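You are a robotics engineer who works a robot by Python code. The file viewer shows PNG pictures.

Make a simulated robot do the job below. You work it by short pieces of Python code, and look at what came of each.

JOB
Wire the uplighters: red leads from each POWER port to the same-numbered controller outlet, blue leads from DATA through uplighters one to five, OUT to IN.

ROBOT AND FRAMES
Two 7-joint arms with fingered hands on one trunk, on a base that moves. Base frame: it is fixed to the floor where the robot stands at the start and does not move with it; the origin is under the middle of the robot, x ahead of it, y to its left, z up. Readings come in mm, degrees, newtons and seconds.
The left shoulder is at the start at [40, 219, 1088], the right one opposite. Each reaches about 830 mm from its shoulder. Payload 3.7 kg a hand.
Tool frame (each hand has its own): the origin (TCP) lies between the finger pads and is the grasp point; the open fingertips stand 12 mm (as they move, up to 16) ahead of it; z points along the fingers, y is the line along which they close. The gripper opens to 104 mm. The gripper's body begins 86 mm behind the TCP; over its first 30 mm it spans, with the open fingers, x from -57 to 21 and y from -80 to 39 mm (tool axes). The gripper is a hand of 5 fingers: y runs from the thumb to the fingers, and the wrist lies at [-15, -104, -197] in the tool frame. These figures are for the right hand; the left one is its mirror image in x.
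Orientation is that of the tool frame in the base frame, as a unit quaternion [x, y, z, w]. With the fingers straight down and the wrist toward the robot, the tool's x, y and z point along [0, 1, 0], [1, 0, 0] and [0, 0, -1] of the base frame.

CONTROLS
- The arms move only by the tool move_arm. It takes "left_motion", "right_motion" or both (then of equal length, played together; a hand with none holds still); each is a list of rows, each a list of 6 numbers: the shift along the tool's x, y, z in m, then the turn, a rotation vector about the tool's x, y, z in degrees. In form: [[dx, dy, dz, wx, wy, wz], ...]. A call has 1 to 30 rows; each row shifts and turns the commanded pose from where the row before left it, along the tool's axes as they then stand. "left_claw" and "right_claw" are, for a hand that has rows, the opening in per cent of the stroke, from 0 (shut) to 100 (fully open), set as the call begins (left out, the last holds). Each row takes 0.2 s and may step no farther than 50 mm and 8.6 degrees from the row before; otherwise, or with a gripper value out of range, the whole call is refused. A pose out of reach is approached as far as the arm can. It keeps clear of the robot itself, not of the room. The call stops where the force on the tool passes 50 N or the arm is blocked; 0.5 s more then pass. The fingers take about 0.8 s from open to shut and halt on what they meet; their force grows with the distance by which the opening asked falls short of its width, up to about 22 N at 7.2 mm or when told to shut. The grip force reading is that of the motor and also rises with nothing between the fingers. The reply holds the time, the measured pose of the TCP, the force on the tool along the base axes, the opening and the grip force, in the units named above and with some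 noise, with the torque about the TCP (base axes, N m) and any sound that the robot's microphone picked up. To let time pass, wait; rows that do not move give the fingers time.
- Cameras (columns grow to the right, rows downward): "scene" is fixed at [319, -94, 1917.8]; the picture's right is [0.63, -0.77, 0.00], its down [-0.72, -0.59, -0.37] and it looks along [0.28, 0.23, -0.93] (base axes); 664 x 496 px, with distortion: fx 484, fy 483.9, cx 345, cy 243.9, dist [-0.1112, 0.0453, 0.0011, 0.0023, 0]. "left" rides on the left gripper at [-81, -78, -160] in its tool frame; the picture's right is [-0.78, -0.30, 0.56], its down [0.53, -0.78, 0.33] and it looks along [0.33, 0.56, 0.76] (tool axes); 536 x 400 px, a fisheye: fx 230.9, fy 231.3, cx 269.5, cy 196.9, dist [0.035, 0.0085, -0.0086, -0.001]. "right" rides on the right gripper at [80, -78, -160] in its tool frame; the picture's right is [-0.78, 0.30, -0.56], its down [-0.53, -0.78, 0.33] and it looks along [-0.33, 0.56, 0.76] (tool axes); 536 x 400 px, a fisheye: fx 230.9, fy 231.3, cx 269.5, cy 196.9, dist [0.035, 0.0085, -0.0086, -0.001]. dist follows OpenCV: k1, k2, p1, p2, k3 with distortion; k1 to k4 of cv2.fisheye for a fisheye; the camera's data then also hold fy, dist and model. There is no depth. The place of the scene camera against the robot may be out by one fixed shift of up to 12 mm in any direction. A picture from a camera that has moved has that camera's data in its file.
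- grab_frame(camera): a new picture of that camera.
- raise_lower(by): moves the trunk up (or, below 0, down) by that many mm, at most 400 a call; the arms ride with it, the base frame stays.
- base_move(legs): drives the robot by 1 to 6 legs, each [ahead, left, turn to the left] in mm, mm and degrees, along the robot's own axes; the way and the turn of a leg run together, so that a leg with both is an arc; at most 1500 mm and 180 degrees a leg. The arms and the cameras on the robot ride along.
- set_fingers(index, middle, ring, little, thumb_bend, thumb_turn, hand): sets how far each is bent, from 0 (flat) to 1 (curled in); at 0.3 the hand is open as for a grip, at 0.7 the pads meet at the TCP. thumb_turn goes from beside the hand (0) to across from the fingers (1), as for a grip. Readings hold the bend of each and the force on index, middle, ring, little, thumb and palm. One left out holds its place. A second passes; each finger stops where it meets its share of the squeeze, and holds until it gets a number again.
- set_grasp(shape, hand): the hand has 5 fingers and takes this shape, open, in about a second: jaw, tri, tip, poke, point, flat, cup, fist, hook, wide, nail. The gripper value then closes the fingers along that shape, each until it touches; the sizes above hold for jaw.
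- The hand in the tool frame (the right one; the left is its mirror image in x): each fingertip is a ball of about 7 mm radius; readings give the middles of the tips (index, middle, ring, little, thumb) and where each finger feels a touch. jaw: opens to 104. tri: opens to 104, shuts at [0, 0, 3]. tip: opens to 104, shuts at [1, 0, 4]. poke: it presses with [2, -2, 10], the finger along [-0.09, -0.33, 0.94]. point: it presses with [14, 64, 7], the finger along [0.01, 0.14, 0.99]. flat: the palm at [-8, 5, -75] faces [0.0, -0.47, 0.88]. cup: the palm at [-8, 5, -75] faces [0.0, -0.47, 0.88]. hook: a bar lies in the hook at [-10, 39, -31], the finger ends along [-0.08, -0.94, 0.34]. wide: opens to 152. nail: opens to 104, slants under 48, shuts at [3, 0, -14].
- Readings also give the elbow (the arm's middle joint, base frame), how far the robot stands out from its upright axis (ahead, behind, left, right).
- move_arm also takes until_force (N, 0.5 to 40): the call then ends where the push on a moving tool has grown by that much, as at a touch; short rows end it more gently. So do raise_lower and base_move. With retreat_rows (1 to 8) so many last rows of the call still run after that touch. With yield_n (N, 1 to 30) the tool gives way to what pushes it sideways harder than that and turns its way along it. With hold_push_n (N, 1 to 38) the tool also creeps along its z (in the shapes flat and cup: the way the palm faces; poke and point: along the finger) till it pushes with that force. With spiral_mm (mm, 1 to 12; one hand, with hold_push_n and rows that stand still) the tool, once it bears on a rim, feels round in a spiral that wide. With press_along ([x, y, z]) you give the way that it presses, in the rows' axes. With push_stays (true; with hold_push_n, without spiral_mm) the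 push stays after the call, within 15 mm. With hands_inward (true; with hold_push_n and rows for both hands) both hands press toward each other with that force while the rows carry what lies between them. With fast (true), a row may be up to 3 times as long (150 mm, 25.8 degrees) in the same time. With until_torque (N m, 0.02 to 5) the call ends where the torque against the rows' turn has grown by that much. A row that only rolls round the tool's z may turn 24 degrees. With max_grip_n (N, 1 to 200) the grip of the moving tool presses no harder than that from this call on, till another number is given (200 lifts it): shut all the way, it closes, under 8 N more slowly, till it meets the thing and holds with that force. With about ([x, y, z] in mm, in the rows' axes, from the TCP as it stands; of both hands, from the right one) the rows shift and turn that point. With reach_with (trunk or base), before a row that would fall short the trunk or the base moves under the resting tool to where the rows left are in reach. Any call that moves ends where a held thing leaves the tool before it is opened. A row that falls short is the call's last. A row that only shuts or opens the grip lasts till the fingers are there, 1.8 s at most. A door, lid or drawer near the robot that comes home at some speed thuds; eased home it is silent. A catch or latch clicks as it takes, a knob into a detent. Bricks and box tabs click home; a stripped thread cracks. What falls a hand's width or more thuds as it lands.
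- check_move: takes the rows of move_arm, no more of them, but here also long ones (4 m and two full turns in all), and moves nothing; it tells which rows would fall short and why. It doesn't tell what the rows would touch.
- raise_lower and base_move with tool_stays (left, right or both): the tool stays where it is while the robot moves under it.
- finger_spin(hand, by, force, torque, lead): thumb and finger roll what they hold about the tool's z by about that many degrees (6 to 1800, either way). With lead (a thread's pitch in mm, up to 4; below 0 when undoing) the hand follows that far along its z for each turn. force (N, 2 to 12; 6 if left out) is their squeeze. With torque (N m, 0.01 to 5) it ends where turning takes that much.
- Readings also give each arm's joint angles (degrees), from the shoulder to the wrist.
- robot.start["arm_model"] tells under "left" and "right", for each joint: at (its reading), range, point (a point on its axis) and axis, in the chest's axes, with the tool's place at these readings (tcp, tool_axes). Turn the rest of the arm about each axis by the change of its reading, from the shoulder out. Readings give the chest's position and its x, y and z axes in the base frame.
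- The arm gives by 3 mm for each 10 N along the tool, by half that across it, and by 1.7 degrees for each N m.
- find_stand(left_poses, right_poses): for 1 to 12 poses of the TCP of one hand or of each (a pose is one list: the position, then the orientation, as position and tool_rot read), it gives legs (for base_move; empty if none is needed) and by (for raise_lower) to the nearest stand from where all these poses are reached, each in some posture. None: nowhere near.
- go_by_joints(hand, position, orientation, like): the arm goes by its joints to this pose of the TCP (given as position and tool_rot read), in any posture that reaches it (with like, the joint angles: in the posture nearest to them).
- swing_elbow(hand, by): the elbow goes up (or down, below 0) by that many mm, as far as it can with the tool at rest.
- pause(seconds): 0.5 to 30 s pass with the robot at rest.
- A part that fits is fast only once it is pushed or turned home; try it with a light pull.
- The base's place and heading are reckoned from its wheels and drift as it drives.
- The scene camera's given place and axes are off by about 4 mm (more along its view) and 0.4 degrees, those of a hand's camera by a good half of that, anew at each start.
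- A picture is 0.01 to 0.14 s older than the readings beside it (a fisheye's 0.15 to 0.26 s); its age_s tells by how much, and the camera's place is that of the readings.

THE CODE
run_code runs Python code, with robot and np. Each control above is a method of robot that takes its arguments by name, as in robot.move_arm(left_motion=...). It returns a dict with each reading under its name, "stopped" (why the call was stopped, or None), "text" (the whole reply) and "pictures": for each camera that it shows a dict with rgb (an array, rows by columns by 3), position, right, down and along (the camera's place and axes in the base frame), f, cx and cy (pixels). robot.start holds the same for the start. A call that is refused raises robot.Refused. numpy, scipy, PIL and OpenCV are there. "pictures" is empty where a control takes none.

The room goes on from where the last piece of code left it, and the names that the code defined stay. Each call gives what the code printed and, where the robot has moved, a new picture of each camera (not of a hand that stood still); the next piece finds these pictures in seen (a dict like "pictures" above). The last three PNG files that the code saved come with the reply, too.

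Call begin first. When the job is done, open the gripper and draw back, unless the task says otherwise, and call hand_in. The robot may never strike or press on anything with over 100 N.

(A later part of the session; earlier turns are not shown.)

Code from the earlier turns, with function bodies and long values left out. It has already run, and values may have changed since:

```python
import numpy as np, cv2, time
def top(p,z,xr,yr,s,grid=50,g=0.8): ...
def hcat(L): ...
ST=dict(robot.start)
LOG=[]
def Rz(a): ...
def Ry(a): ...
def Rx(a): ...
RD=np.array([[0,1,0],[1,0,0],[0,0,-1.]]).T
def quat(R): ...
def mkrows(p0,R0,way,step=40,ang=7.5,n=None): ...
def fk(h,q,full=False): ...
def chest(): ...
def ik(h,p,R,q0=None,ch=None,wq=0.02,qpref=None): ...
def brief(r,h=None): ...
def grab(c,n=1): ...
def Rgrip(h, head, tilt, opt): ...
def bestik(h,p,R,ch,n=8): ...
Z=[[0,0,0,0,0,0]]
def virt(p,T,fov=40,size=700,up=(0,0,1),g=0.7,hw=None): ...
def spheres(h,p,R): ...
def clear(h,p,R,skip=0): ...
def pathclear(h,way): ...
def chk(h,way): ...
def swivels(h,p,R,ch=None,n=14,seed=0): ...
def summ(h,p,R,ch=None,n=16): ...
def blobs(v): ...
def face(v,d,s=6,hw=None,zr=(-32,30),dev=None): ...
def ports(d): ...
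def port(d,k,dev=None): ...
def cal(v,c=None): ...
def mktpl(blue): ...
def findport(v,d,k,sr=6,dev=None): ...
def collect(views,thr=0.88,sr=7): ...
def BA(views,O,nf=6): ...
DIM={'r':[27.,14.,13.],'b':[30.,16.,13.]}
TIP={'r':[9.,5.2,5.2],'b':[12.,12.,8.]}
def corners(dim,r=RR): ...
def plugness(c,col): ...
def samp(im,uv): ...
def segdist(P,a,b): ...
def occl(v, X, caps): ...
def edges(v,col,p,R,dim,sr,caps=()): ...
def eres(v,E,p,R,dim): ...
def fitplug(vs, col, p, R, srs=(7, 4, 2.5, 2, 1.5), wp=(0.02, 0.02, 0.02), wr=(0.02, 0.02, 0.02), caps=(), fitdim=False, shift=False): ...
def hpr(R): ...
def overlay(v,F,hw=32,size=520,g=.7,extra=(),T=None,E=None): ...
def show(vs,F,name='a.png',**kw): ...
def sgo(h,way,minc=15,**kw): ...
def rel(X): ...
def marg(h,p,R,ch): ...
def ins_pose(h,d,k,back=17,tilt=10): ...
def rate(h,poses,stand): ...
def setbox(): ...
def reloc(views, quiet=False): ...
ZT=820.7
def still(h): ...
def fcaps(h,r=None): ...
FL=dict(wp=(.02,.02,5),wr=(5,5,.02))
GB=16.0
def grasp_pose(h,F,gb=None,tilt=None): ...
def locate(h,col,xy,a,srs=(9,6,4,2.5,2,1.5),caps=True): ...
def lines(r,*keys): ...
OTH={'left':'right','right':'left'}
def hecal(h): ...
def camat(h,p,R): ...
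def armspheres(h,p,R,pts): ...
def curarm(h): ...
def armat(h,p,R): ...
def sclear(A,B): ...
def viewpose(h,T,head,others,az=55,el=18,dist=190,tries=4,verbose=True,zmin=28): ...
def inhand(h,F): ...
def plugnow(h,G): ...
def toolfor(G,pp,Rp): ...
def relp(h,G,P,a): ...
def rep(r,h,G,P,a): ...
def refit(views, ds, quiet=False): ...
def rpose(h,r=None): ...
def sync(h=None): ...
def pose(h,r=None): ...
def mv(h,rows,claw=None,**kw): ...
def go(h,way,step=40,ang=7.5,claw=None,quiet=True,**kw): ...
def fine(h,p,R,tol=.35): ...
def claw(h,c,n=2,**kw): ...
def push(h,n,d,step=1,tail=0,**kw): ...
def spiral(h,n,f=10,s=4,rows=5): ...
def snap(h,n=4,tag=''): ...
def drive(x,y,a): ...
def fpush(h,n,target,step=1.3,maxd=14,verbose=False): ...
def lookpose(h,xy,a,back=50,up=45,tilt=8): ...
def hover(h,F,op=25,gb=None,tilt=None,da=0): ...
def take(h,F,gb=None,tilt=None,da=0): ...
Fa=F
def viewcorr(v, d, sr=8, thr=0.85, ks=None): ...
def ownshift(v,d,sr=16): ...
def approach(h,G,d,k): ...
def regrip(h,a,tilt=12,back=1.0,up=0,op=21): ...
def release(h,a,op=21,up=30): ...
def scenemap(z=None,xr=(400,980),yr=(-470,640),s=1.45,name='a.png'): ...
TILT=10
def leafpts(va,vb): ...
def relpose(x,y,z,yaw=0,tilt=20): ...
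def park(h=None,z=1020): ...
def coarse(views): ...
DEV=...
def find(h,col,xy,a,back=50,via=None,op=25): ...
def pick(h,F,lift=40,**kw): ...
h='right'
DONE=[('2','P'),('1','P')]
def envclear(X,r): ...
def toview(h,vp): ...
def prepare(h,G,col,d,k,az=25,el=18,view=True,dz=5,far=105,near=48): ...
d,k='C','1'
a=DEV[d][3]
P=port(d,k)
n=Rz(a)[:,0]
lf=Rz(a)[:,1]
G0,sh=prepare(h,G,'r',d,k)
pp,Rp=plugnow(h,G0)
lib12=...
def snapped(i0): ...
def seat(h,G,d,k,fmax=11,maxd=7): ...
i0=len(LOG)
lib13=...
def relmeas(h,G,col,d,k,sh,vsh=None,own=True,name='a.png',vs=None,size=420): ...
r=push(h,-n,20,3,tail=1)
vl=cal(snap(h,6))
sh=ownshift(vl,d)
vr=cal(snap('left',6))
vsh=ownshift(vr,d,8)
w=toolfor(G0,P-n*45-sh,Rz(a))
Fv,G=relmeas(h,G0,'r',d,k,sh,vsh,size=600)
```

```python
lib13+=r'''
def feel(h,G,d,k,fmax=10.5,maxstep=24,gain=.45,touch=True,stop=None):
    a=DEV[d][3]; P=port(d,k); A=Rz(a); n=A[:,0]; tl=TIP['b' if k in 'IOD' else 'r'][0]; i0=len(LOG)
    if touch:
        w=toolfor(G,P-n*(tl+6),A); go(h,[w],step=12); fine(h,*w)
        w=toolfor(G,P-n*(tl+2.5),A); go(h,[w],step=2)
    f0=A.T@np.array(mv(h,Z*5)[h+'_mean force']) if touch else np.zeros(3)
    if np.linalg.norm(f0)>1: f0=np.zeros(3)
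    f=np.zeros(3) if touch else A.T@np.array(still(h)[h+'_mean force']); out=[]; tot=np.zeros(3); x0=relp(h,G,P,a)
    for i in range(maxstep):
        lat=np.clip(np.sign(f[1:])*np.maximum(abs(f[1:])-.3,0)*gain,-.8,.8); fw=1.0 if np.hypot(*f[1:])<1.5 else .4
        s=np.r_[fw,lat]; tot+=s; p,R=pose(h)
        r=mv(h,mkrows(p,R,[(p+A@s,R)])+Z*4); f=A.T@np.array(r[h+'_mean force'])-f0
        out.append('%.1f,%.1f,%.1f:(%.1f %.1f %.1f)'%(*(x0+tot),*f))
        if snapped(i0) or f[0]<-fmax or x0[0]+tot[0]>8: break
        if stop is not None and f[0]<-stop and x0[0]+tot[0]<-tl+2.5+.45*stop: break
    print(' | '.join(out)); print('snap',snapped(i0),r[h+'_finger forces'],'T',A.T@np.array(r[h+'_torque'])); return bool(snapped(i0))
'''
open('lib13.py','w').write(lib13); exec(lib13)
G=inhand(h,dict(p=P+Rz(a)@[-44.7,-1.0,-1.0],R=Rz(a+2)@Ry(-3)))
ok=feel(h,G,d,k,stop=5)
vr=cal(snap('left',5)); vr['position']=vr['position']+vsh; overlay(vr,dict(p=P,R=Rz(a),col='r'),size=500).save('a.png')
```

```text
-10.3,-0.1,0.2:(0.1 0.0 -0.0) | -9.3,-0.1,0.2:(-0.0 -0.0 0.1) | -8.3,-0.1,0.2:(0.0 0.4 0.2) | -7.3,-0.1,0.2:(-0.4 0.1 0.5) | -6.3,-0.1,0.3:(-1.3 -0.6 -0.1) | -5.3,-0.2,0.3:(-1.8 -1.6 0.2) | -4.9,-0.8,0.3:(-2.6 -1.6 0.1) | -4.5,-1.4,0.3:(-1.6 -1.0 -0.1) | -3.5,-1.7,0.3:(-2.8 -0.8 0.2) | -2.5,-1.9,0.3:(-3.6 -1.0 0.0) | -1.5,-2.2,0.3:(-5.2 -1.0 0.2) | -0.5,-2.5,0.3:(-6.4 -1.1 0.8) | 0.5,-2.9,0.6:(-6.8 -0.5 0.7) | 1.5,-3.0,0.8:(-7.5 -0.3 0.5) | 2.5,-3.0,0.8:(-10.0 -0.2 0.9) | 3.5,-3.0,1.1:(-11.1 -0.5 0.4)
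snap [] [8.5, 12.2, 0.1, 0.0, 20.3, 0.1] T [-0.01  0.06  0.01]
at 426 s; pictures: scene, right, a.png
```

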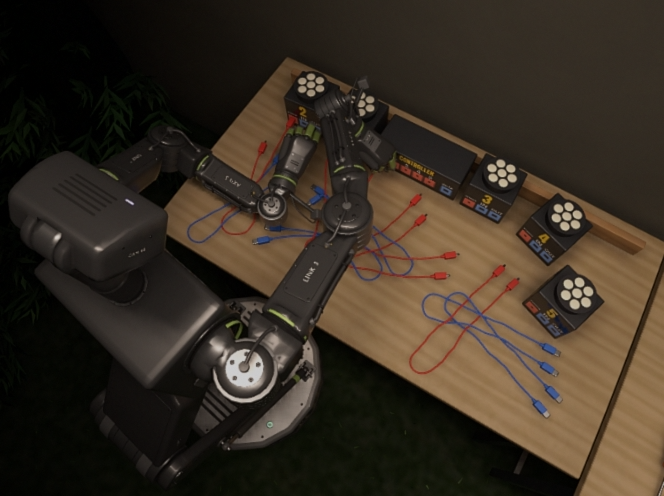

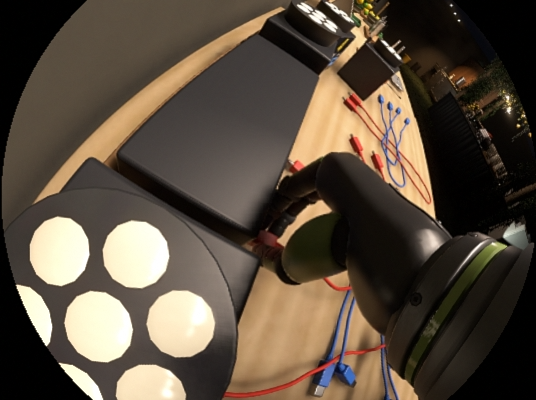

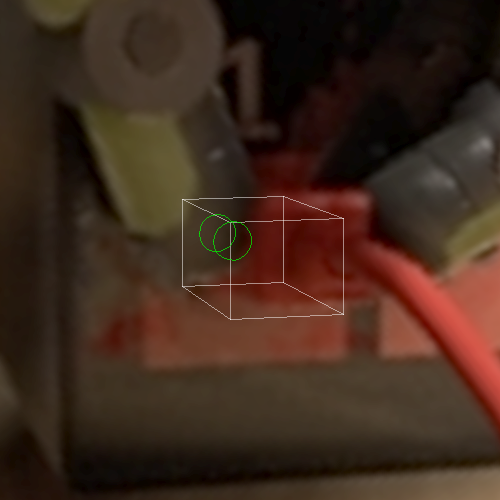

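```python
def vpic(o,vsh,P,a,col='r',size=400):
    vr=cal(snap(o,6)); vr['position']=vr['position']+vsh; return overlay(vr,dict(p=P,R=Rz(a),col=col),size=size,g=.5,hw=26)
L=[]
r,dd,f=fpush(h,n,0,verbose=True); rep(r,h,G,P,a); L.append(vpic('left',vsh,P,a))
for v_,s in(([0,0,-1],2),([0,0,-1],1.5),(lf,2)):
    r=push(h,v_,s,1,tail=4); rep(r,h,G,P,a); L.append(vpic('left',vsh,P,a))
hcat(L).save('a.png'); print(ST['right_touch'])
```

```text
[(-11.6), (2.6, (-7.6)), (5.2, (-2.6)), (6.4, (-0.6)), (6.9, (0.3))]
rel [-4.53 -2.27  1.66] F [ 0.33  1.89 -2.16] T [-0.05  0.02 -0.01] ff [8.7, 9.9, 0.0, 0.0, 20.2, 0.1] | None
rel [-4.25 -2.11 -0.35] F [0.53 1.34 0.26] T [-0.01 -0.01  0.03] ff [9.3, 10.0, 0.1, 0.0, 20.4, 0.0] | None
rel [-4.17 -2.17 -1.8 ] F [1.1  1.22 1.32] T [ 0.02 -0.06  0.02] ff [9.4, 9.9, 0.1, 0.0, 20.8, 0.0] | None
rel [-3.93 -0.18 -1.88] F [ 0.15 -0.46  1.58] T [-0.02 -0.06 -0.03] ff [10.2, 10.9, 0.1, 0.1, 20.1, 0.0] | None
[[9.3, 8.3, 3.9], [-9.7, 8.1, 3.5], None, None, [0.1, -6.3, 2.9]]
at 434 s; pictures: scene, a.png
```

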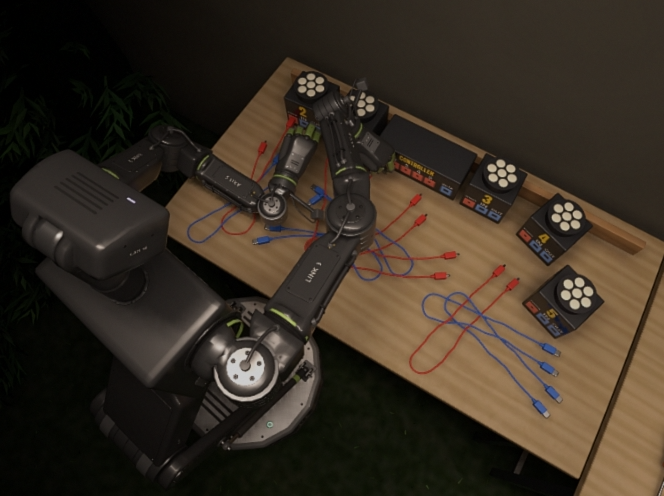

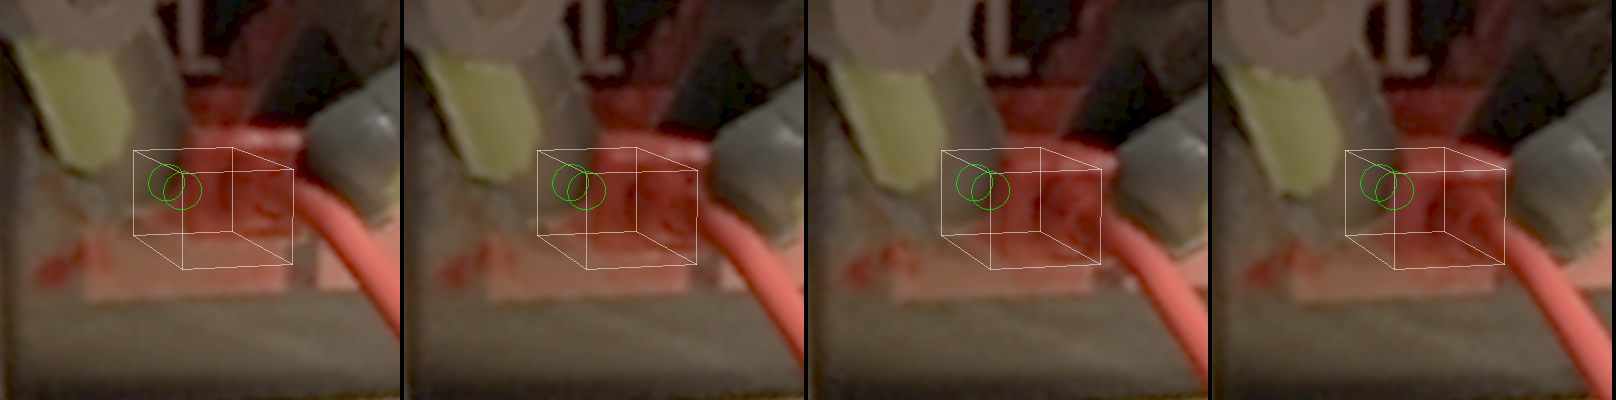

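```python
ok=seat(h,G,d,k,fmax=13,maxd=12)
vpic('left',vsh,P,a).save('a.png'); print(ST['right_touch'])
```

```text
!! heard: snap
seat [-0.3, -2.2, -3.3, -6.5, -6.7, -9.2, -8.4] [(442.6, 'snap')]
rel [ 1.73 -1.24 -1.32] F [-8.38 -3.16  3.04] T [-0.07  0.02 -0.02] ff [10.6, 13.9, 0.0, 0.0, 21.0, 0.0] | None
   >> heard: snap
[[7.0, 8.5, 2.8], [-6.3, 8.3, 2.8], None, None, [-1.0, -6.0, 2.7]]
at 443 s; pictures: scene, right, a.png
```

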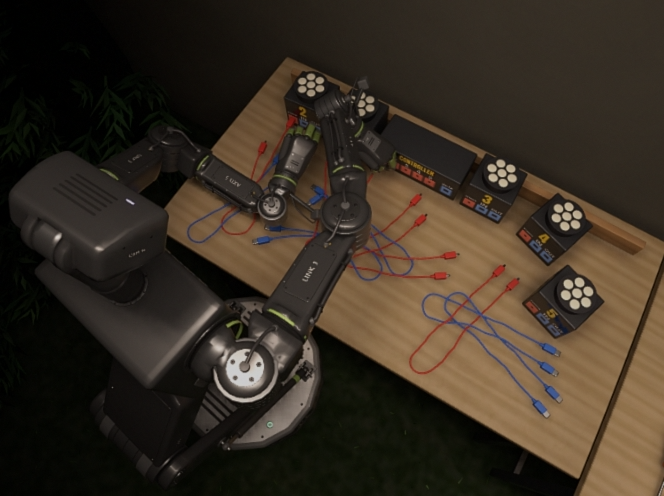

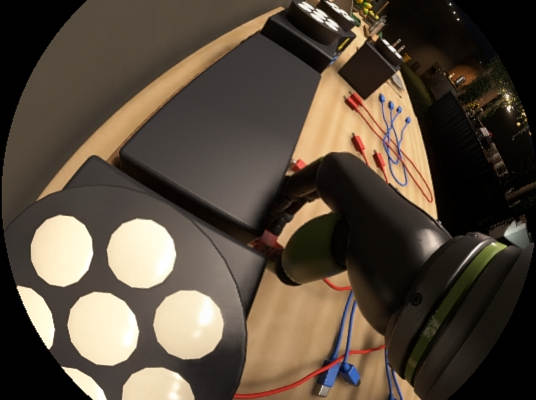

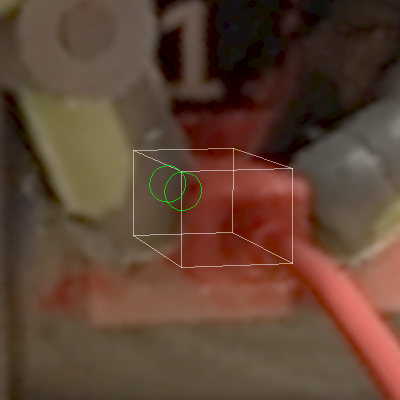

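```python
lib13+=r'''
def finish(h,d,k,extra=11,op=21,name='a.png',side=15):
    a=DEV[d][3]; P=port(d,k); A=Rz(a); n=A[:,0]; sg=1 if h=='left' else -1
    if extra: fpush(h,n,-extra,maxd=2.2,step=.55,verbose=True)
    r,dd,f=fpush(h,n,-1.5); f=A.T@np.array(r[h+'_mean force']); lat=np.clip(f[1:]*.5,-1.5,1.5)
    if np.hypot(*f[1:])>1.5: push(h,A@np.r_[0,lat],1,1,tail=1)
    r=claw(h,op,3); print('open',r[h+'_finger forces'],A.T@r[h+'_mean force'])
    p,R=pose(h); go(h,[(p+[0,0,30]-n*4,R)],step=5)
    p,R=pose(h); w=(P-n*78+A[:,1]*side*sg+[0,0,38],Rgrip(h,a,12,'B')); sgo(h,[w],minc=0)
    v=cal(snap(h,6)); virt(v,P-n*10,hw=45,size=560,up=n).save(name)
    if (d,k) not in DONE: DONE.append((d,k))
    return v
'''
open('lib13.py','w').write(lib13); exec(lib13)
v=finish(h,d,k)
```

```text
[(-8.2), (1.1, (-6.6)), (2.2, (-9.7))]
open [0.1, 0.0, 0.0, 0.1, 0.0, 0.0] [-0.53  0.25 -0.05]
at 453 s; pictures: scene, right, a.png
```

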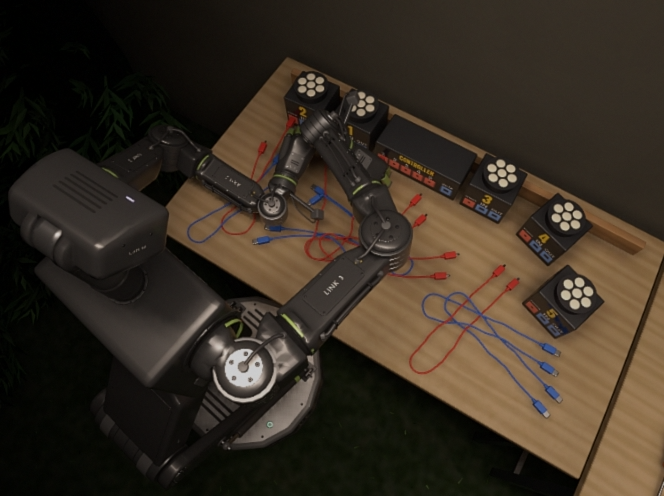

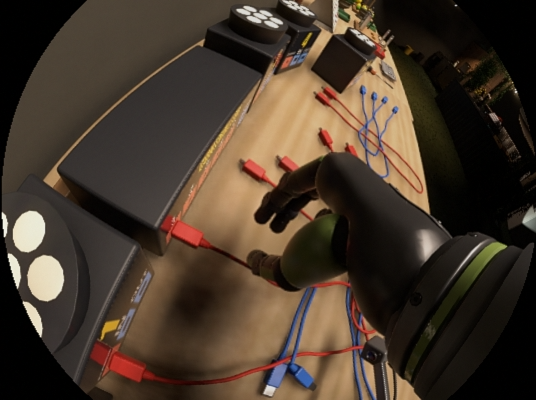

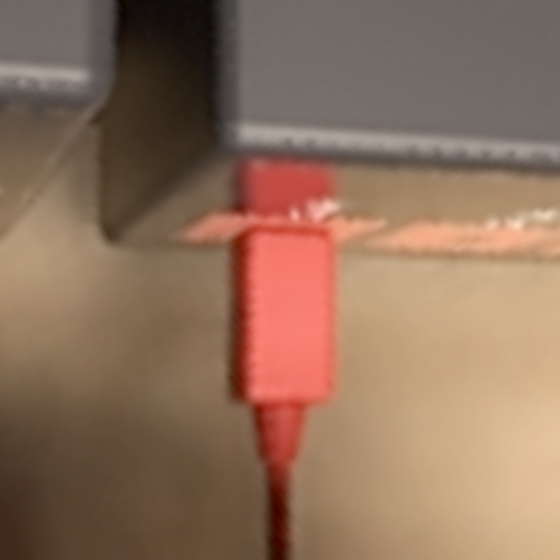

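```python
lib14=r'''
OPT=['B']
def grasp_pose(h,F,gb=None,tilt=None):
    a=hpr(F['R'])[0]; B=OPT[0]=='B'; R=Rgrip(h,a,(TILT if B else 0) if tilt is None else tilt,OPT[0])
    p=F['p']-Rz(a)[:,0]*(gb or (GB if B else 14)); p[2]=ZT+8
    return p-R@[0,-0.5,4],R
def lookpose(h,xy,a,back=50,up=45,tilt=8):
    if OPT[0]=='A': return np.array([xy[0],xy[1],ZT+up])+Rz(a)[:,0]*22,Rgrip(h,a,0,'A')
    return np.array([xy[0],xy[1],ZT+up])-Rz(a)[:,0]*back,Rgrip(h,a,tilt,'B')
def lay(h,G,xy,a,via=(),zc=60,op=24):
    w=toolfor(G,np.array([xy[0],xy[1],ZT+6.1]),Rz(a)); up=np.array([0,0,1.])
    sgo(h,[toolfor(G,np.array([q[0],q[1],ZT+zc]),Rz(q[2])) for q in via]+[(w[0]+up*zc,w[1]),(w[0]+up*7,w[1])],minc=2,step=20,ang=6)
    r=go(h,[(w[0]-up*3,w[1])],step=1,until_force=1.2); print('laid at z',r[h+'_position'][2],w[0][2].round(1))
    claw(h,op,3); p,R=pose(h); go(h,[(p+up*45,R)],step=10)
'''
exec(lib14); open('lib14.py','w').write(lib14)
park('right',1000)
h='left'; p,R=pose(h); sgo(h,[(p+[-30,20,70],R),([720,540,960],Rz(-30)@Ry(-10)@RD)])
OPT[0]='A'
F=find(h,'r',(730,538),21); print(F['ok'])
```

```text
plug [729.4  537.98 826.81] 21.3 [(53, 60)] 0.19
plug [727.79 535.33 826.81] 20.3 [(45, 59)] 0.19
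True
at 465 s; pictures: scene, right, left, a.png
```

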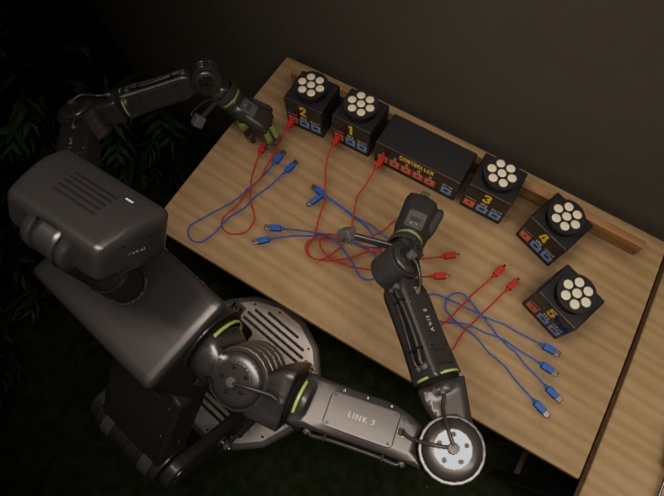

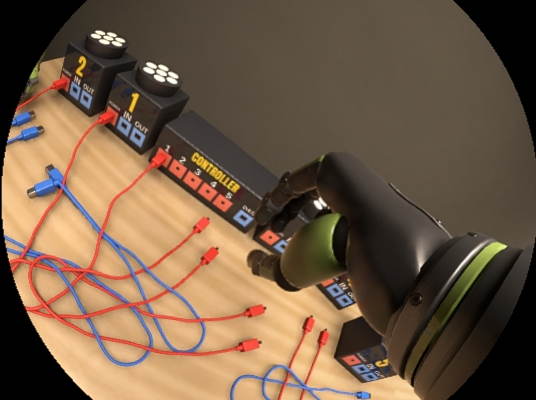

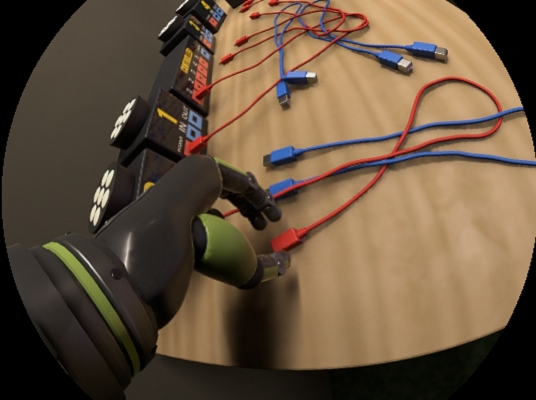

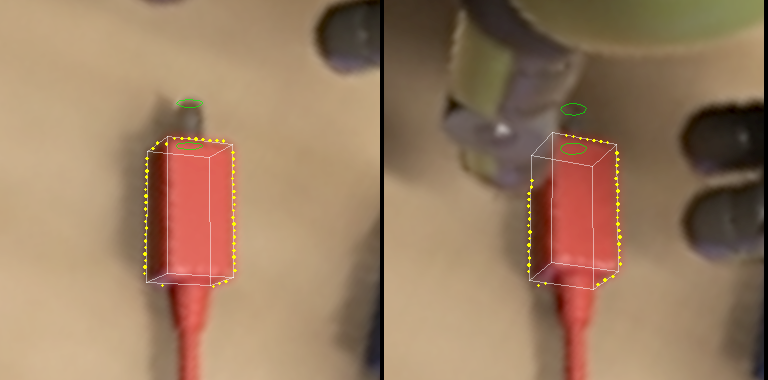

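```python
G=pick(h,F,lift=70)
lay(h,G,(800,200),30,via=[(740,450,15,),(760,330,20)],zc=90)
p,R=pose(h); sgo(h,[(p+[-40,100,60],R)]); park('left',1000); park('right',1010)
ps2=scenemap(s=1.2)
```

```text
touch z 832.8 aim 832.7 [0.9, 0.1, 0.0, 0.0, 0.5, 0.1]
grip w 6.8 [12.4, 10.4, 0.0, 0.1, 23.1, 0.0] [[-7.8, 5.7, 3.9], [11.0, 6.2, 3.9], None, None, [0.6, -8.7, 2.6]]
held [18.05 -2.04  6.1 ] [18.84 -0.04  0.06] [(27, 64)] 0.34
lifted [12.3, 11.7, 0.1, 0.0, 24.1, 0.1] [0.1, -0.2, -1.0]
laid at z 833.6 832.8
at 490 s; pictures: scene, right, left, a.png
```

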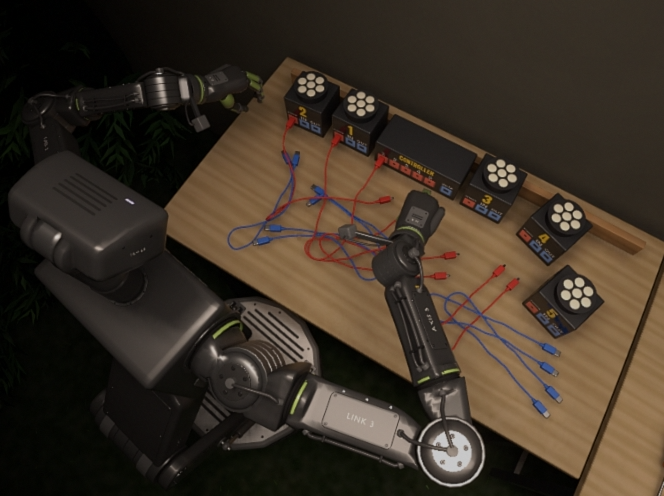

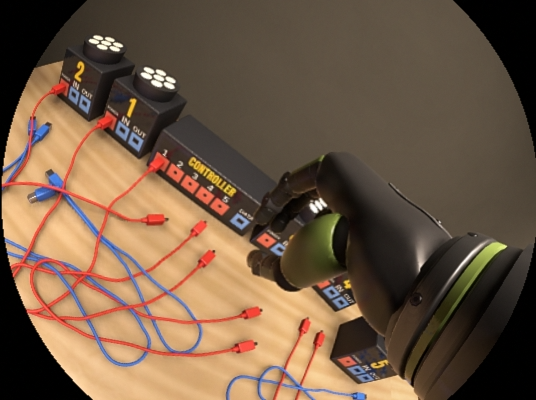

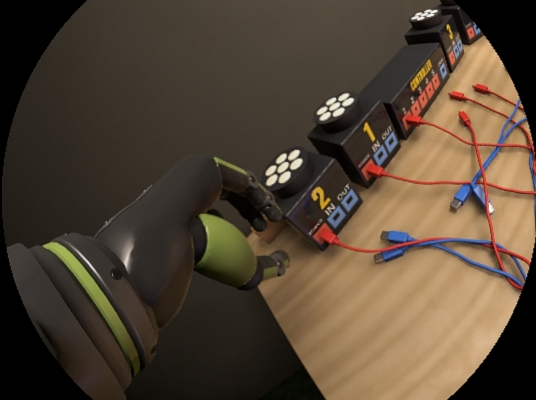

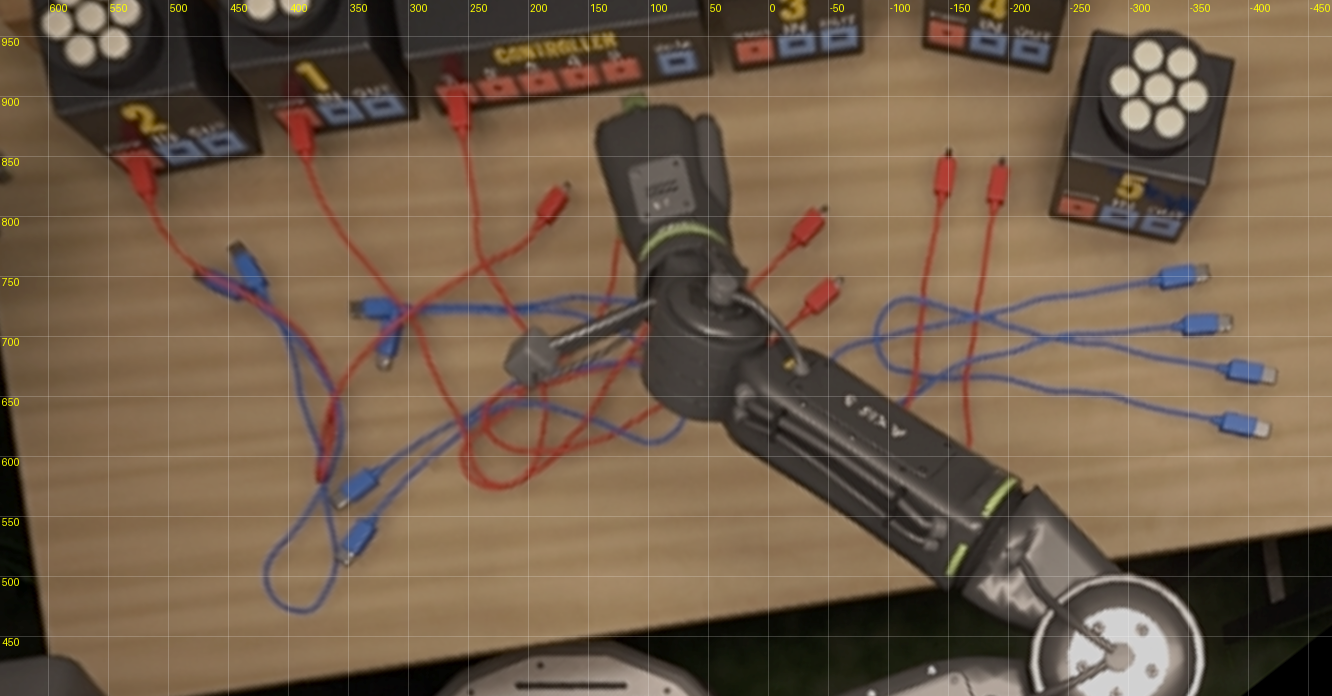

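```python
OPT[0]='B'; h='right'
v=cal(snap(h,4)); top(v,826,(650,920),(60,420),2.5).save('b.png')
F=fitplug([v],'r',[812,188,ZT+6.1],Rz(-38),**FL,srs=(9,6,4,2.5,2)); print(F['p'],hpr(F['R']),F['n'])
bx,by,ba=ST['robot x, y, heading']
print(rate('right',[([800,198,832],Rgrip('right',hh,10,'B')) for hh in(-38,-30,-20,-10)],(bx,by,ba,ST['chest position'][2])))
print(rate('left',[([800,198,832],Rgrip('left',hh,0,'A')) for hh in(-38,0,20)],(bx,by,ba,ST['chest position'][2])))
```

```text
[813.93 183.51 826.8 ] [-36.15  -0.     0.  ] [(32, 36)]
[2, 2, 5, 9]
[-99, 19, 26]
at 490 s; pictures: b.png
```

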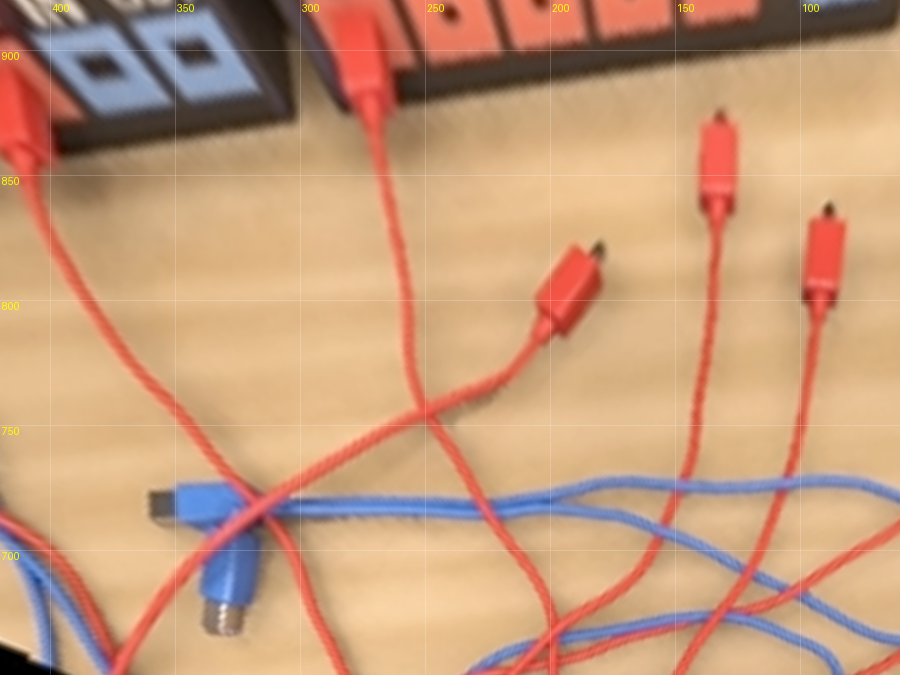

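```python
w=lookpose(h,(814,183),-20,tilt=12); way=[([770,150,930],Rgrip(h,20,12,'B')),w]
print(chk(h,way)); sgo(h,way,minc=3); brief(ST,h)
v=cal(snap(h,5))
Fa=fitplug([v],'r',[814,183,ZT+6.1],Rz(-36),**FL,caps=fcaps(h)); print(Fa['p'],hpr(Fa['R']),Fa['n'],Fa['rms'])
Fb=fitplug([v],'r',[814,183,ZT+7.2],Rz(-36)@Rx(90),wp=(.02,5,.02),wr=(5,.02,5),caps=fcaps(h)); print(Fb['p'],hpr(Fb['R']),Fb['n'],Fb['rms'])
hcat([overlay(v,Fa,E=Fa['Es'][0],size=450),overlay(v,Fb,E=Fb['Es'][0],size=450)]).save('a.png')
print(chk(h,[(np.array([800,193,833.]),Rgrip(h,-32,10,'B'))]))
```

```text
right hand would fall short: row 5 (row 5: joint 6, 7 at its end (1 is at the shoulder); short by 9.0 mm and 5.0 degrees; another posture of the arm reaches the last pose; with reach_with the robot looks for a place from which the rows are in reach)
right fingertips at the last pose, as now bent (base frame): [[769.0, 180.0, 863.0], [754.0, 186.0, 860.0], [736.0, 219.0, 915.0], [725.0, 224.0, 919.0], [774.0, 218.0, 863.0]]
Traceback (most recent call last):
  File "code73", line 3, in <module>
    print(chk(h,way)); sgo(h,way,minc=3); brief(ST,h)
                       ~~~^^^^^^^^^^^^^^
  File "code22", line 6, in sgo
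    if 'every row' not in t: raise Exception(t)
                             ^^^^^^^^^^^^^^^^^^
Exception: right hand would fall short: row 5 (row 5: joint 6, 7 at its end (1 is at the shoulder); short by 9.0 mm and 5.0 degrees; another posture of the arm reaches the last pose; with reach_with the robot looks for a place from which the rows are in reach)
at 490 s; pictures: scene
```

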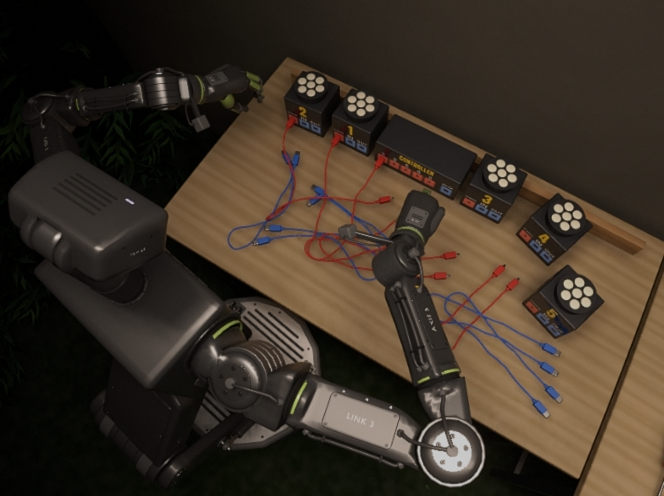

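```python
w=lookpose(h,(814,183),5,tilt=12,back=45); way=[([770,150,930],Rgrip(h,20,12,'B')),w]
sgo(h,way,minc=3); brief(ST,h)
v=cal(snap(h,5))
Fa=fitplug([v],'r',[814,183,ZT+6.1],Rz(-36),**FL,caps=fcaps(h)); print(Fa['p'],hpr(Fa['R']),Fa['n'],Fa['rms'])
Fb=fitplug([v],'r',[814,183,ZT+7.2],Rz(-36)@Rx(90),wp=(.02,5,.02),wr=(5,.02,5),caps=fcaps(h)); print(Fb['p'],hpr(Fb['R']),Fb['n'],Fb['rms'])
hcat([overlay(v,Fa,E=Fa['Es'][0],size=450),overlay(v,Fb,E=Fb['Es'][0],size=450)]).save('a.png')
for hh in(-20,-15,-10): print(hh,chk(h,[(np.array([800,193,833.]),Rgrip(h,hh,10,'B'))]).split('\n')[0])
```

```text
right p [768.2, 178.9, 864.6] F [-0.1, 0.5, 0.1] w 21.9 ff [0.1, 0.0, 0.0, 0.1, 0.0, 0.0] q [86, 18, -102, 89, 63, -108, 160]
[814.21 181.56 826.8 ] [-35.48   0.    -0.01] [(50, 61)] 0.36
[813.73 181.61 827.91] [-36.09  -0.    90.01] [(49, 59)] 0.27
-20 every row is in reach
-15 every row is in reach
-10 every row is in reach
at 494 s; pictures: scene, right, a.png
```

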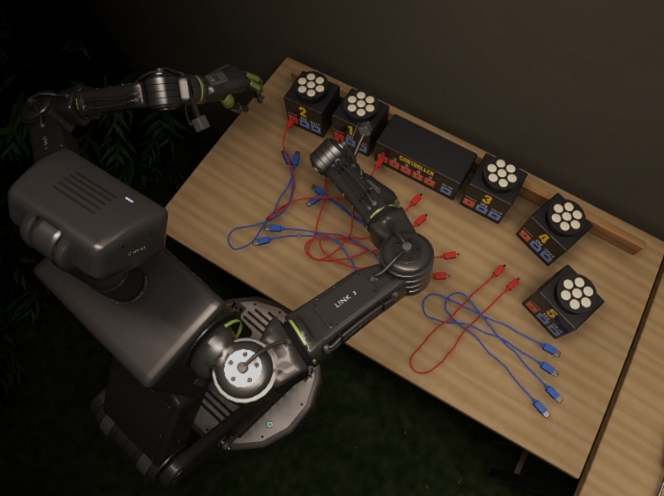

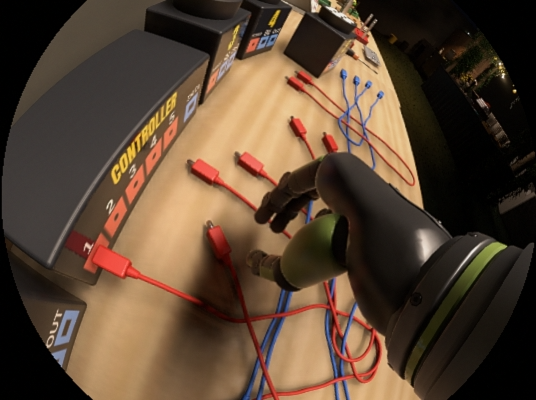

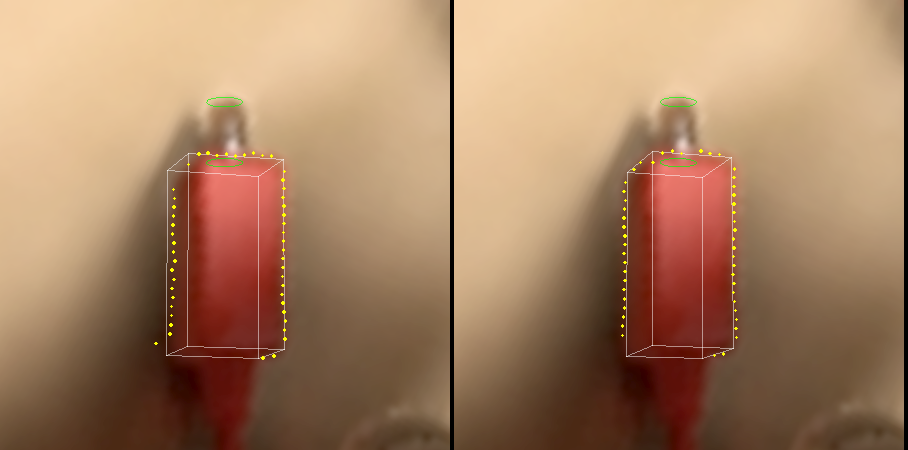

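```python
lib15=r'''
DIM['q']=[27.6,12.4,14.4]; TIP['q']=TIP['r']; DIM['c']=[27.6,12.4,14.4]; TIP['c']=[11.,8.,12.]
_pl=plugness if not hasattr(plugness,'wrapped') else _pl
def plugness(c,col): return _pl(c,'r' if col in 'rq' else 'b')
plugness.wrapped=True
def locate(h,col,xy,a,srs=(9,6,4,2.5,2,1.5),caps=True):
    v=cal(snap(h,4)); F=fitplug([v],col,[xy[0],xy[1],ZT+DIM[col][2]/2],Rz(a),srs=srs,caps=fcaps(h) if caps else (),**FL); F['v']=v
    print('plug',F['p'],hpr(F['R'])[0].round(1),F['n'],F['rms']); return F
def take(h,F,gb=None,tilt=None,da=0):
    a=hpr(F['R'])[0]; c=F['p']-Rz(a)[:,0]*14; F1=dict(F,p=c+Rz(a+da)[:,0]*14,R=Rz(a+da)); p,R=grasp_pose(h,F1,gb,tilt)
    go(h,[(p+[0,0,5],R)],step=10); fine(h,p+[0,0,5],R)
    r=go(h,[(p+[0,0,-3],R)],step=1,until_force=1.2); print('touch z',r[h+'_position'][2],'aim',p[2].round(1),r[h+'_finger forces'])
    r=claw(h,0,5); print('grip w',r[h+'_gripper_width'],r[h+'_finger forces'],r[h+'_touch'])
    v=cal(snap(h,4)); p1=F1['p'].copy(); pp,Rr=pose(h); p1[2]=(pp+Rr@[0,0,(6 if F['col'] in 'rb' else 5)+(.4 if OPT[0]=='B' else 0)])[2]
    F2=fitplug([v],F['col'],p1,F1['R'],caps=fcaps(h),srs=(5,4,2.5,2,1.5),wp=(.02,.02,3),wr=(.5,.5,.05)); F2['v']=v
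    G=inhand(h,F2); print('held',G[0],hpr(F2['R']),F2['n'],F2['rms']); overlay(v,F2,E=F2['Es'][0],size=380).save('b.png')
    return F2,G
def prepare(h,G,col,d,k,az=28,el=20,view=True,dz=5,far=105,near=48,via=()):
    a=DEV[d][3]; P=port(d,k); n=Rz(a)[:,0]; vsh=None
    w=toolfor(G,P-n*far+[0,0,dz],Rz(a)); sgo(h,[toolfor(G,np.array([q[0],q[1],ZT+q[2]]),Rz(q[3])) for q in via]+[w],minc=3,step=20,ang=6); fine(h,*w)
    vl=cal(snap(h,6)); sh=ownshift(vl,d); print('F',ST[h+'_contact_force'],ST[h+'_finger forces'])
    pp,Rp=plugnow(h,G); F=fitplug([vl],col,pp,Rp,caps=fcaps(h),srs=(4,3,2,1.5),wp=(.05,.05,3),wr=(.5,.5,.1)); G=inhand(h,F)
    print('own d',Rz(a).T@(F['p']-pp),hpr(F['R'])-[a,0,0],F['n'])
    if view:
        o=OTH[h]; vp=viewpose(o,P-n*25,a,[curarm(h),armat(h,*toolfor(G,P,Rz(a)))],az=az,el=el); toview(o,vp)
        vsh=ownshift(cal(snap(o,6)),d,8)
    w=toolfor(G,P-n*near-sh,Rz(a)); go(h,[w],step=15); fine(h,*w)
    return G,sh,vsh
'''
exec(lib15); open('lib15.py','w').write(lib15)
F=dict(Fb,col='q',R=Rz(-36)); claw(h,31,1)
p,R=grasp_pose(h,dict(F,p=F['p']+[2,3,0],R=Rz(-19))); sgo(h,[(p+[0,0,24],R)],minc=3)
F=locate(h,'q',F['p'],-36,srs=(5,4,2.5,2,1.5))
G=pick(h,F,da=-19-hpr(F['R'])[0],gb=15.5)
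d,k='C','2'; a=DEV[d][3]; P=port(d,k); n=Rz(a)[:,0]; lf=Rz(a)[:,1]
G0,sh,vsh=prepare(h,G,'q',d,k,far=100)
Fv,G=relmeas(h,G0,'q',d,k,sh,vsh)
```

```text
plug [810.11 182.32 827.9 ] -35.2 [(39, 61)] 0.36
touch z 833.6 aim 832.6 [0.0, 1.9, 0.0, 0.0, 0.0, 0.0]
grip w 8.2 [6.2, 9.0, 0.1, 0.0, 15.1, 0.0] [[9.1, 5.5, 3.1], [-7.4, 3.5, 4.2], None, None, [-0.8, -8.6, 1.6]]
held [15.98  0.45  8.26] [-26.69  -0.14   0.11] [(34, 67)] 0.26
lifted [5.4, 8.3, 0.1, 0.0, 13.6, 0.0] [0.6, -0.6, 0.1]
  cam shift [ 0.35  1.72 -0.49] [('2', 0.94), ('3', 0.93), ('4', 0.91), ('5', 0.88), ('D', 0.83)] res 0.07
  cam shift [-0.03  0.05  0.06] [('2', 0.94), ('3', 0.93), ('4', 0.91), ('5', 0.87), ('D', 0.83)] res 0.07
F [-0.5, 0.2, -0.1] [5.1, 8.9, 0.0, 0.1, 13.7, 0.0]
own d [ 0.89  1.54 -0.01] [1.61 0.05 0.32] [(37, 69)]
view [806.16 332.9  871.63] {'J': 22, 'D': 256, 'az': 24, 'el': 16, 'uv': array([364., 181.]), 'ec': 27, 'sc': 34, 'ws': 401, 'x': array([ 9., 48.,  4.])}
  cam shift [ 0.58  2.86 -0.39] [('2', 0.97)] res 0.06
  cam shift [ 0.02  0.09 -0.02] [('2', 0.96)] res 0.0
d [-0.45 -0.41 -0.75] hpr [0.52 0.51 0.64] [(36, 68), (21, 52)] 0.18 REL [-48.55  -0.55  -0.79]
at 514 s; pictures: scene, right, left, b.png, a.png
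```

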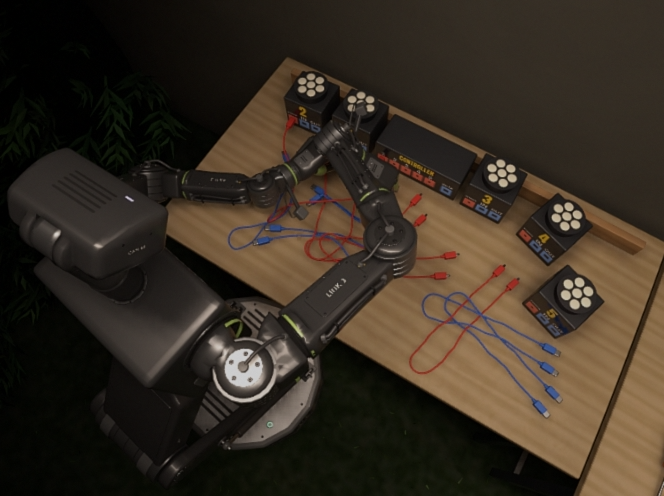

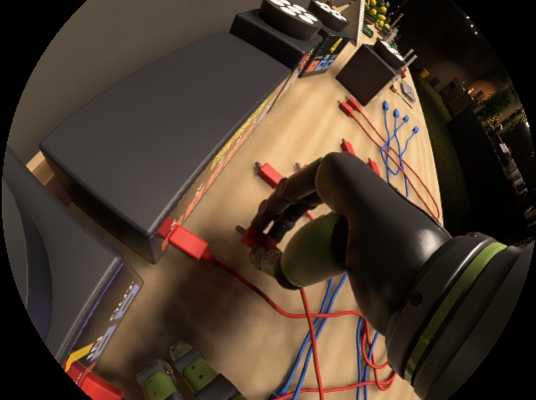

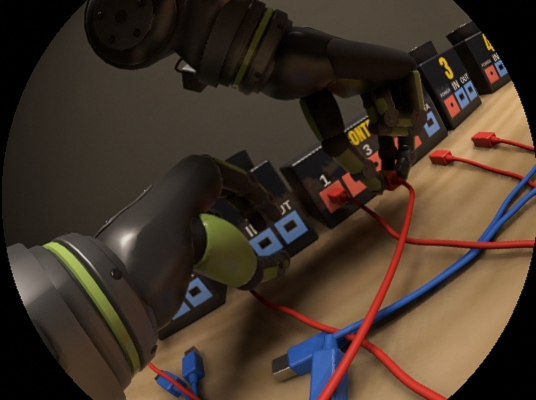

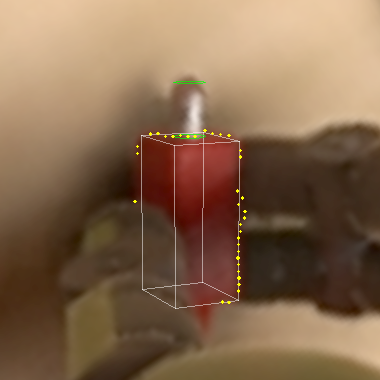

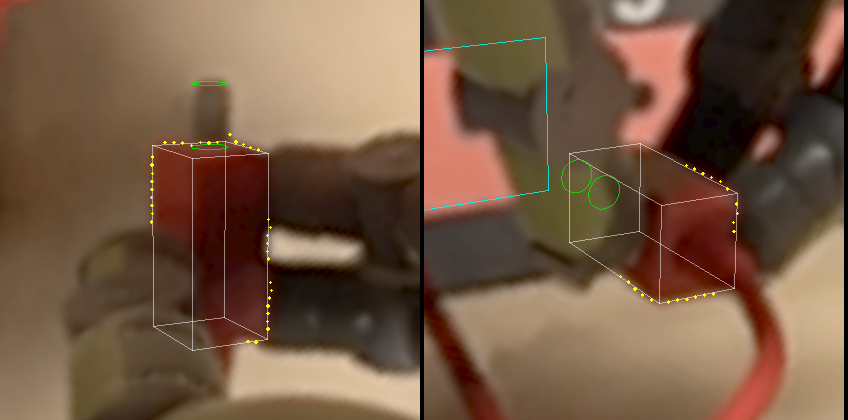

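```python
lib16=r'''
def FF(h,A,r=None): return A.T@np.array((r or mv(h,Z*4))[h+'_mean force'])
def stepA(h,A,s,tail=4):
    p,R=pose(h); return FF(h,A,mv(h,mkrows(p,R,[(p+A@np.array(s,float),R)],1.5)+Z*tail))
def insert(h,G,d,k,levels=(4.5,10.5,11),start=True,verbose=True):
    a=DEV[d][3]; P=port(d,k); A=Rz(a); n=A[:,0]; tl=TIP['b' if k in 'IOD' else 'r'][0]; i0=len(LOG); f0=np.zeros(3)
    if start:
        w=toolfor(G,P-n*(tl+7),A); go(h,[w],step=12); fine(h,*w); f0=FF(h,A); f0=f0*(np.linalg.norm(f0)<1)
        w=toolfor(G,P-n*(tl+2),A); go(h,[w],step=2)
    x=relp(h,G,P,a); f=FF(h,A)-f0; out=[]
    def st(s):
        nonlocal x,f
        f=stepA(h,A,s)-f0; x=x+s; out.append('%.1f%s:(%.1f %.1f %.1f)'%(x[0],',%.1f,%.1f'%tuple(x[1:]) if any(s[1:]) else '',*f))
    for j,lv in enumerate(levels):
        while f[0]>-lv and x[0]<9 and not snapped(i0): st(np.array([1.3 if f[0]>-lv+2.5 else .8,0,0]))
        if snapped(i0) or j==len(levels)-1: break
        out.append('RELAX')
        for i in range(6):
            if f[0]>-1.0: break
            st(np.array([max(-3,(f[0]+.3)*.5),0,0]))
        for i in range(3):
            if np.hypot(*f[1:])<.6: break
            st(np.r_[0,np.clip(f[1:]*.7,-1.5,1.5)])
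        out.append('\n')
    if verbose: print(' '.join(out))
    print('snap',snapped(i0),ST[h+'_finger forces'],'T',A.T@np.array(ST[h+'_torque'])); return bool(snapped(i0))
'''
exec(lib16); open('lib16.py','w').write(lib16)
ok=insert(h,G,d,k)
if ok: v=finish(h,d,k)
else: vpic('left',vsh,P,a,'q').save('a.png')
```

```text
!! heard: snap
-9.5:(-0.3 -0.3 0.2) -8.2:(-1.3 -0.5 -0.6) -6.9:(-1.7 -0.7 -1.0) -5.6:(-2.8 -1.2 -0.5) -4.8:(-2.4 -0.9 0.3) -4.0:(-5.2 -2.1 -0.4) RELAX -6.5:(-0.3 -0.2 -0.8) -6.5,0.2,-0.6:(0.1 -1.3 -0.0) -6.5,-0.7,-0.6:(0.6 -0.3 0.1) 
 -5.2:(-0.1 0.1 -0.4) -3.9:(-2.5 -0.2 0.2) -2.6:(-3.8 -0.8 -0.1) -1.3:(-5.3 0.6 1.0) 0.0:(-6.6 -0.4 1.1) 1.3:(-7.9 -1.2 0.8) 2.6:(-11.1 -1.9 0.6) RELAX -0.4:(-5.9 -1.8 0.4) -3.2:(-1.6 -0.1 0.0) -3.8:(-0.9 0.8 0.6) -3.8,-0.2,-0.2:(0.6 -0.4 -0.6) -3.8,-0.5,-0.6:(1.4 -0.1 0.1) 
 -2.5:(-1.9 -1.1 0.2) -1.2:(-3.7 -1.1 0.3) 0.1:(-6.7 -1.1 -0.1) 1.4:(-9.5 -1.7 0.6) 2.2:(-10.2 -1.6 1.1) 3.0:(-8.6 -0.7 0.8) 3.8:(-8.4 -0.6 0.7) 5.1:(-11.5 0.2 0.8)
snap [(554.8, 'snap')] [12.9, 11.4, 0.0, 0.0, 21.1, 0.1] T [-0.01 -0.03 -0.05]
   [(-12.0), (0.5, (-12.4)), (1.1, (-9.2))]
open [1.3, 0.0, 0.0, 0.0, 0.3, 0.0] [-0.23  0.32  0.1 ]
at 567 s; pictures: scene, right, a.png
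```

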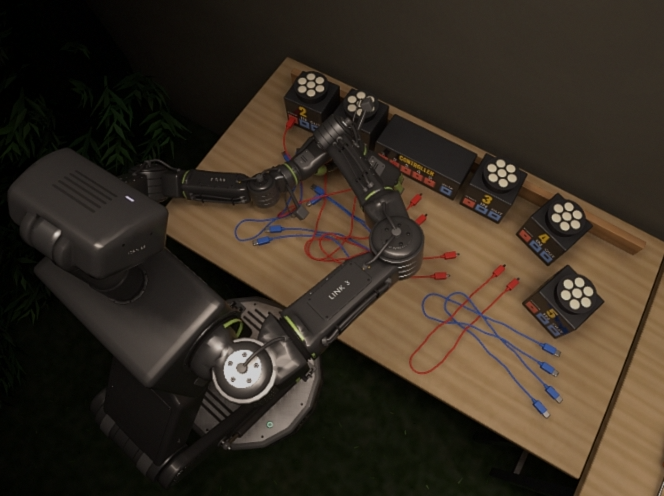

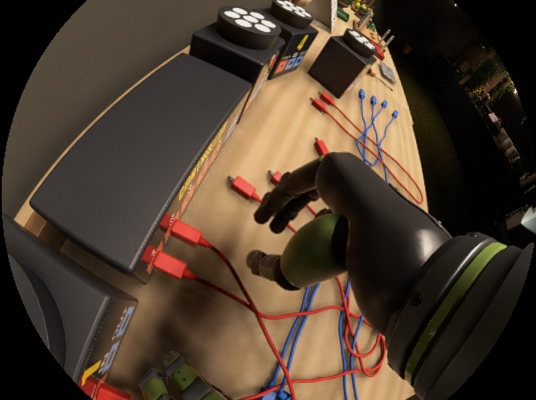

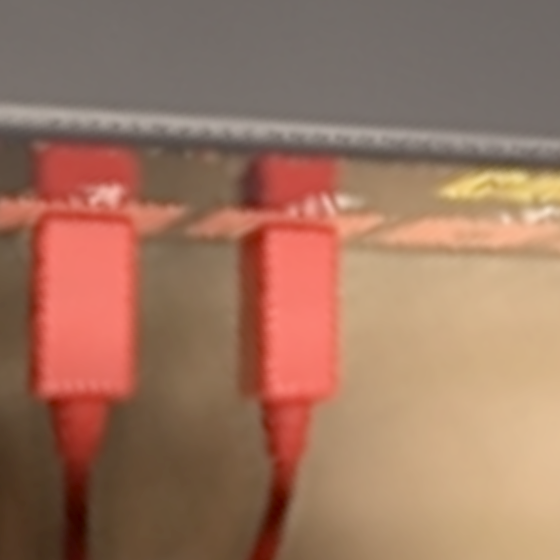

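```python
def backoff(o):
    p,R=pose(o); b=Rz(8)[:,0]; s=1 if o=='left' else -1; sgo(o,[(p-b*30+[0,40*s,50],R)],minc=5)
backoff('left')
GB=15.5
F=find(h,'r',(863,135),-1); assert F['ok']
G=pick(h,F,lift=35)
d,k='C','3'; a=DEV[d][3]; P=port(d,k); n=Rz(a)[:,0]; lf=Rz(a)[:,1]
G0,sh,vsh=prepare(h,G,'r',d,k,far=90)
Fv,G=relmeas(h,G0,'r',d,k,sh,vsh)
```

```text
plug [863.69 129.63 826.81] -2.6 [(49, 60)] 0.4
plug [862.83 130.96 826.8 ] -1.1 [(37, 63)] 0.31
touch z 833.7 aim 832.6 [0.0, 0.2, 0.0, 0.0, 0.0, 0.0]
grip w 7.0 [11.8, 9.7, 0.0, 0.1, 21.3, 0.0] [[9.7, 6.6, 4.2], [-9.5, 9.0, 3.5], None, None, [-0.7, -6.8, 3.2]]
held [14.94 -1.78  8.97] [ 4.89 -0.01  0.01] [(27, 68)] 0.54
lifted [13.0, 8.8, 0.1, 0.0, 21.7, 0.0] [0.6, 0.5, 0.4]
  cam shift [ 0.17  1.36 -0.26] [('3', 0.9), ('4', 0.87), ('5', 0.84)] res 0.12
  cam shift [-0.04  0.08  0.13] [('3', 0.9), ('4', 0.86), ('5', 0.84)] res 0.11
F [-1.0, 0.3, 1.1] [12.7, 9.0, 0.0, 0.1, 21.8, 0.1]
own d [-0.85 -0.75  0.01] [-2.19  0.1  -0.07] [(32, 68)]
view [815.08 333.38 870.9 ] {'J': 15, 'D': 226, 'az': 20, 'el': 18, 'uv': array([397., 131.]), 'ec': 28, 'sc': 35, 'ws': 427, 'x': array([  5.,  41., -11.])}
no port seen
no port seen
d [0.09 1.42 1.53] hpr [ 5.81  0.29 -0.5 ] [(17, 69), (20, 65)] 0.52 REL [-47.96   1.19   1.29]
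at 582 s; pictures: scene, right, left, b.png, a.png
```

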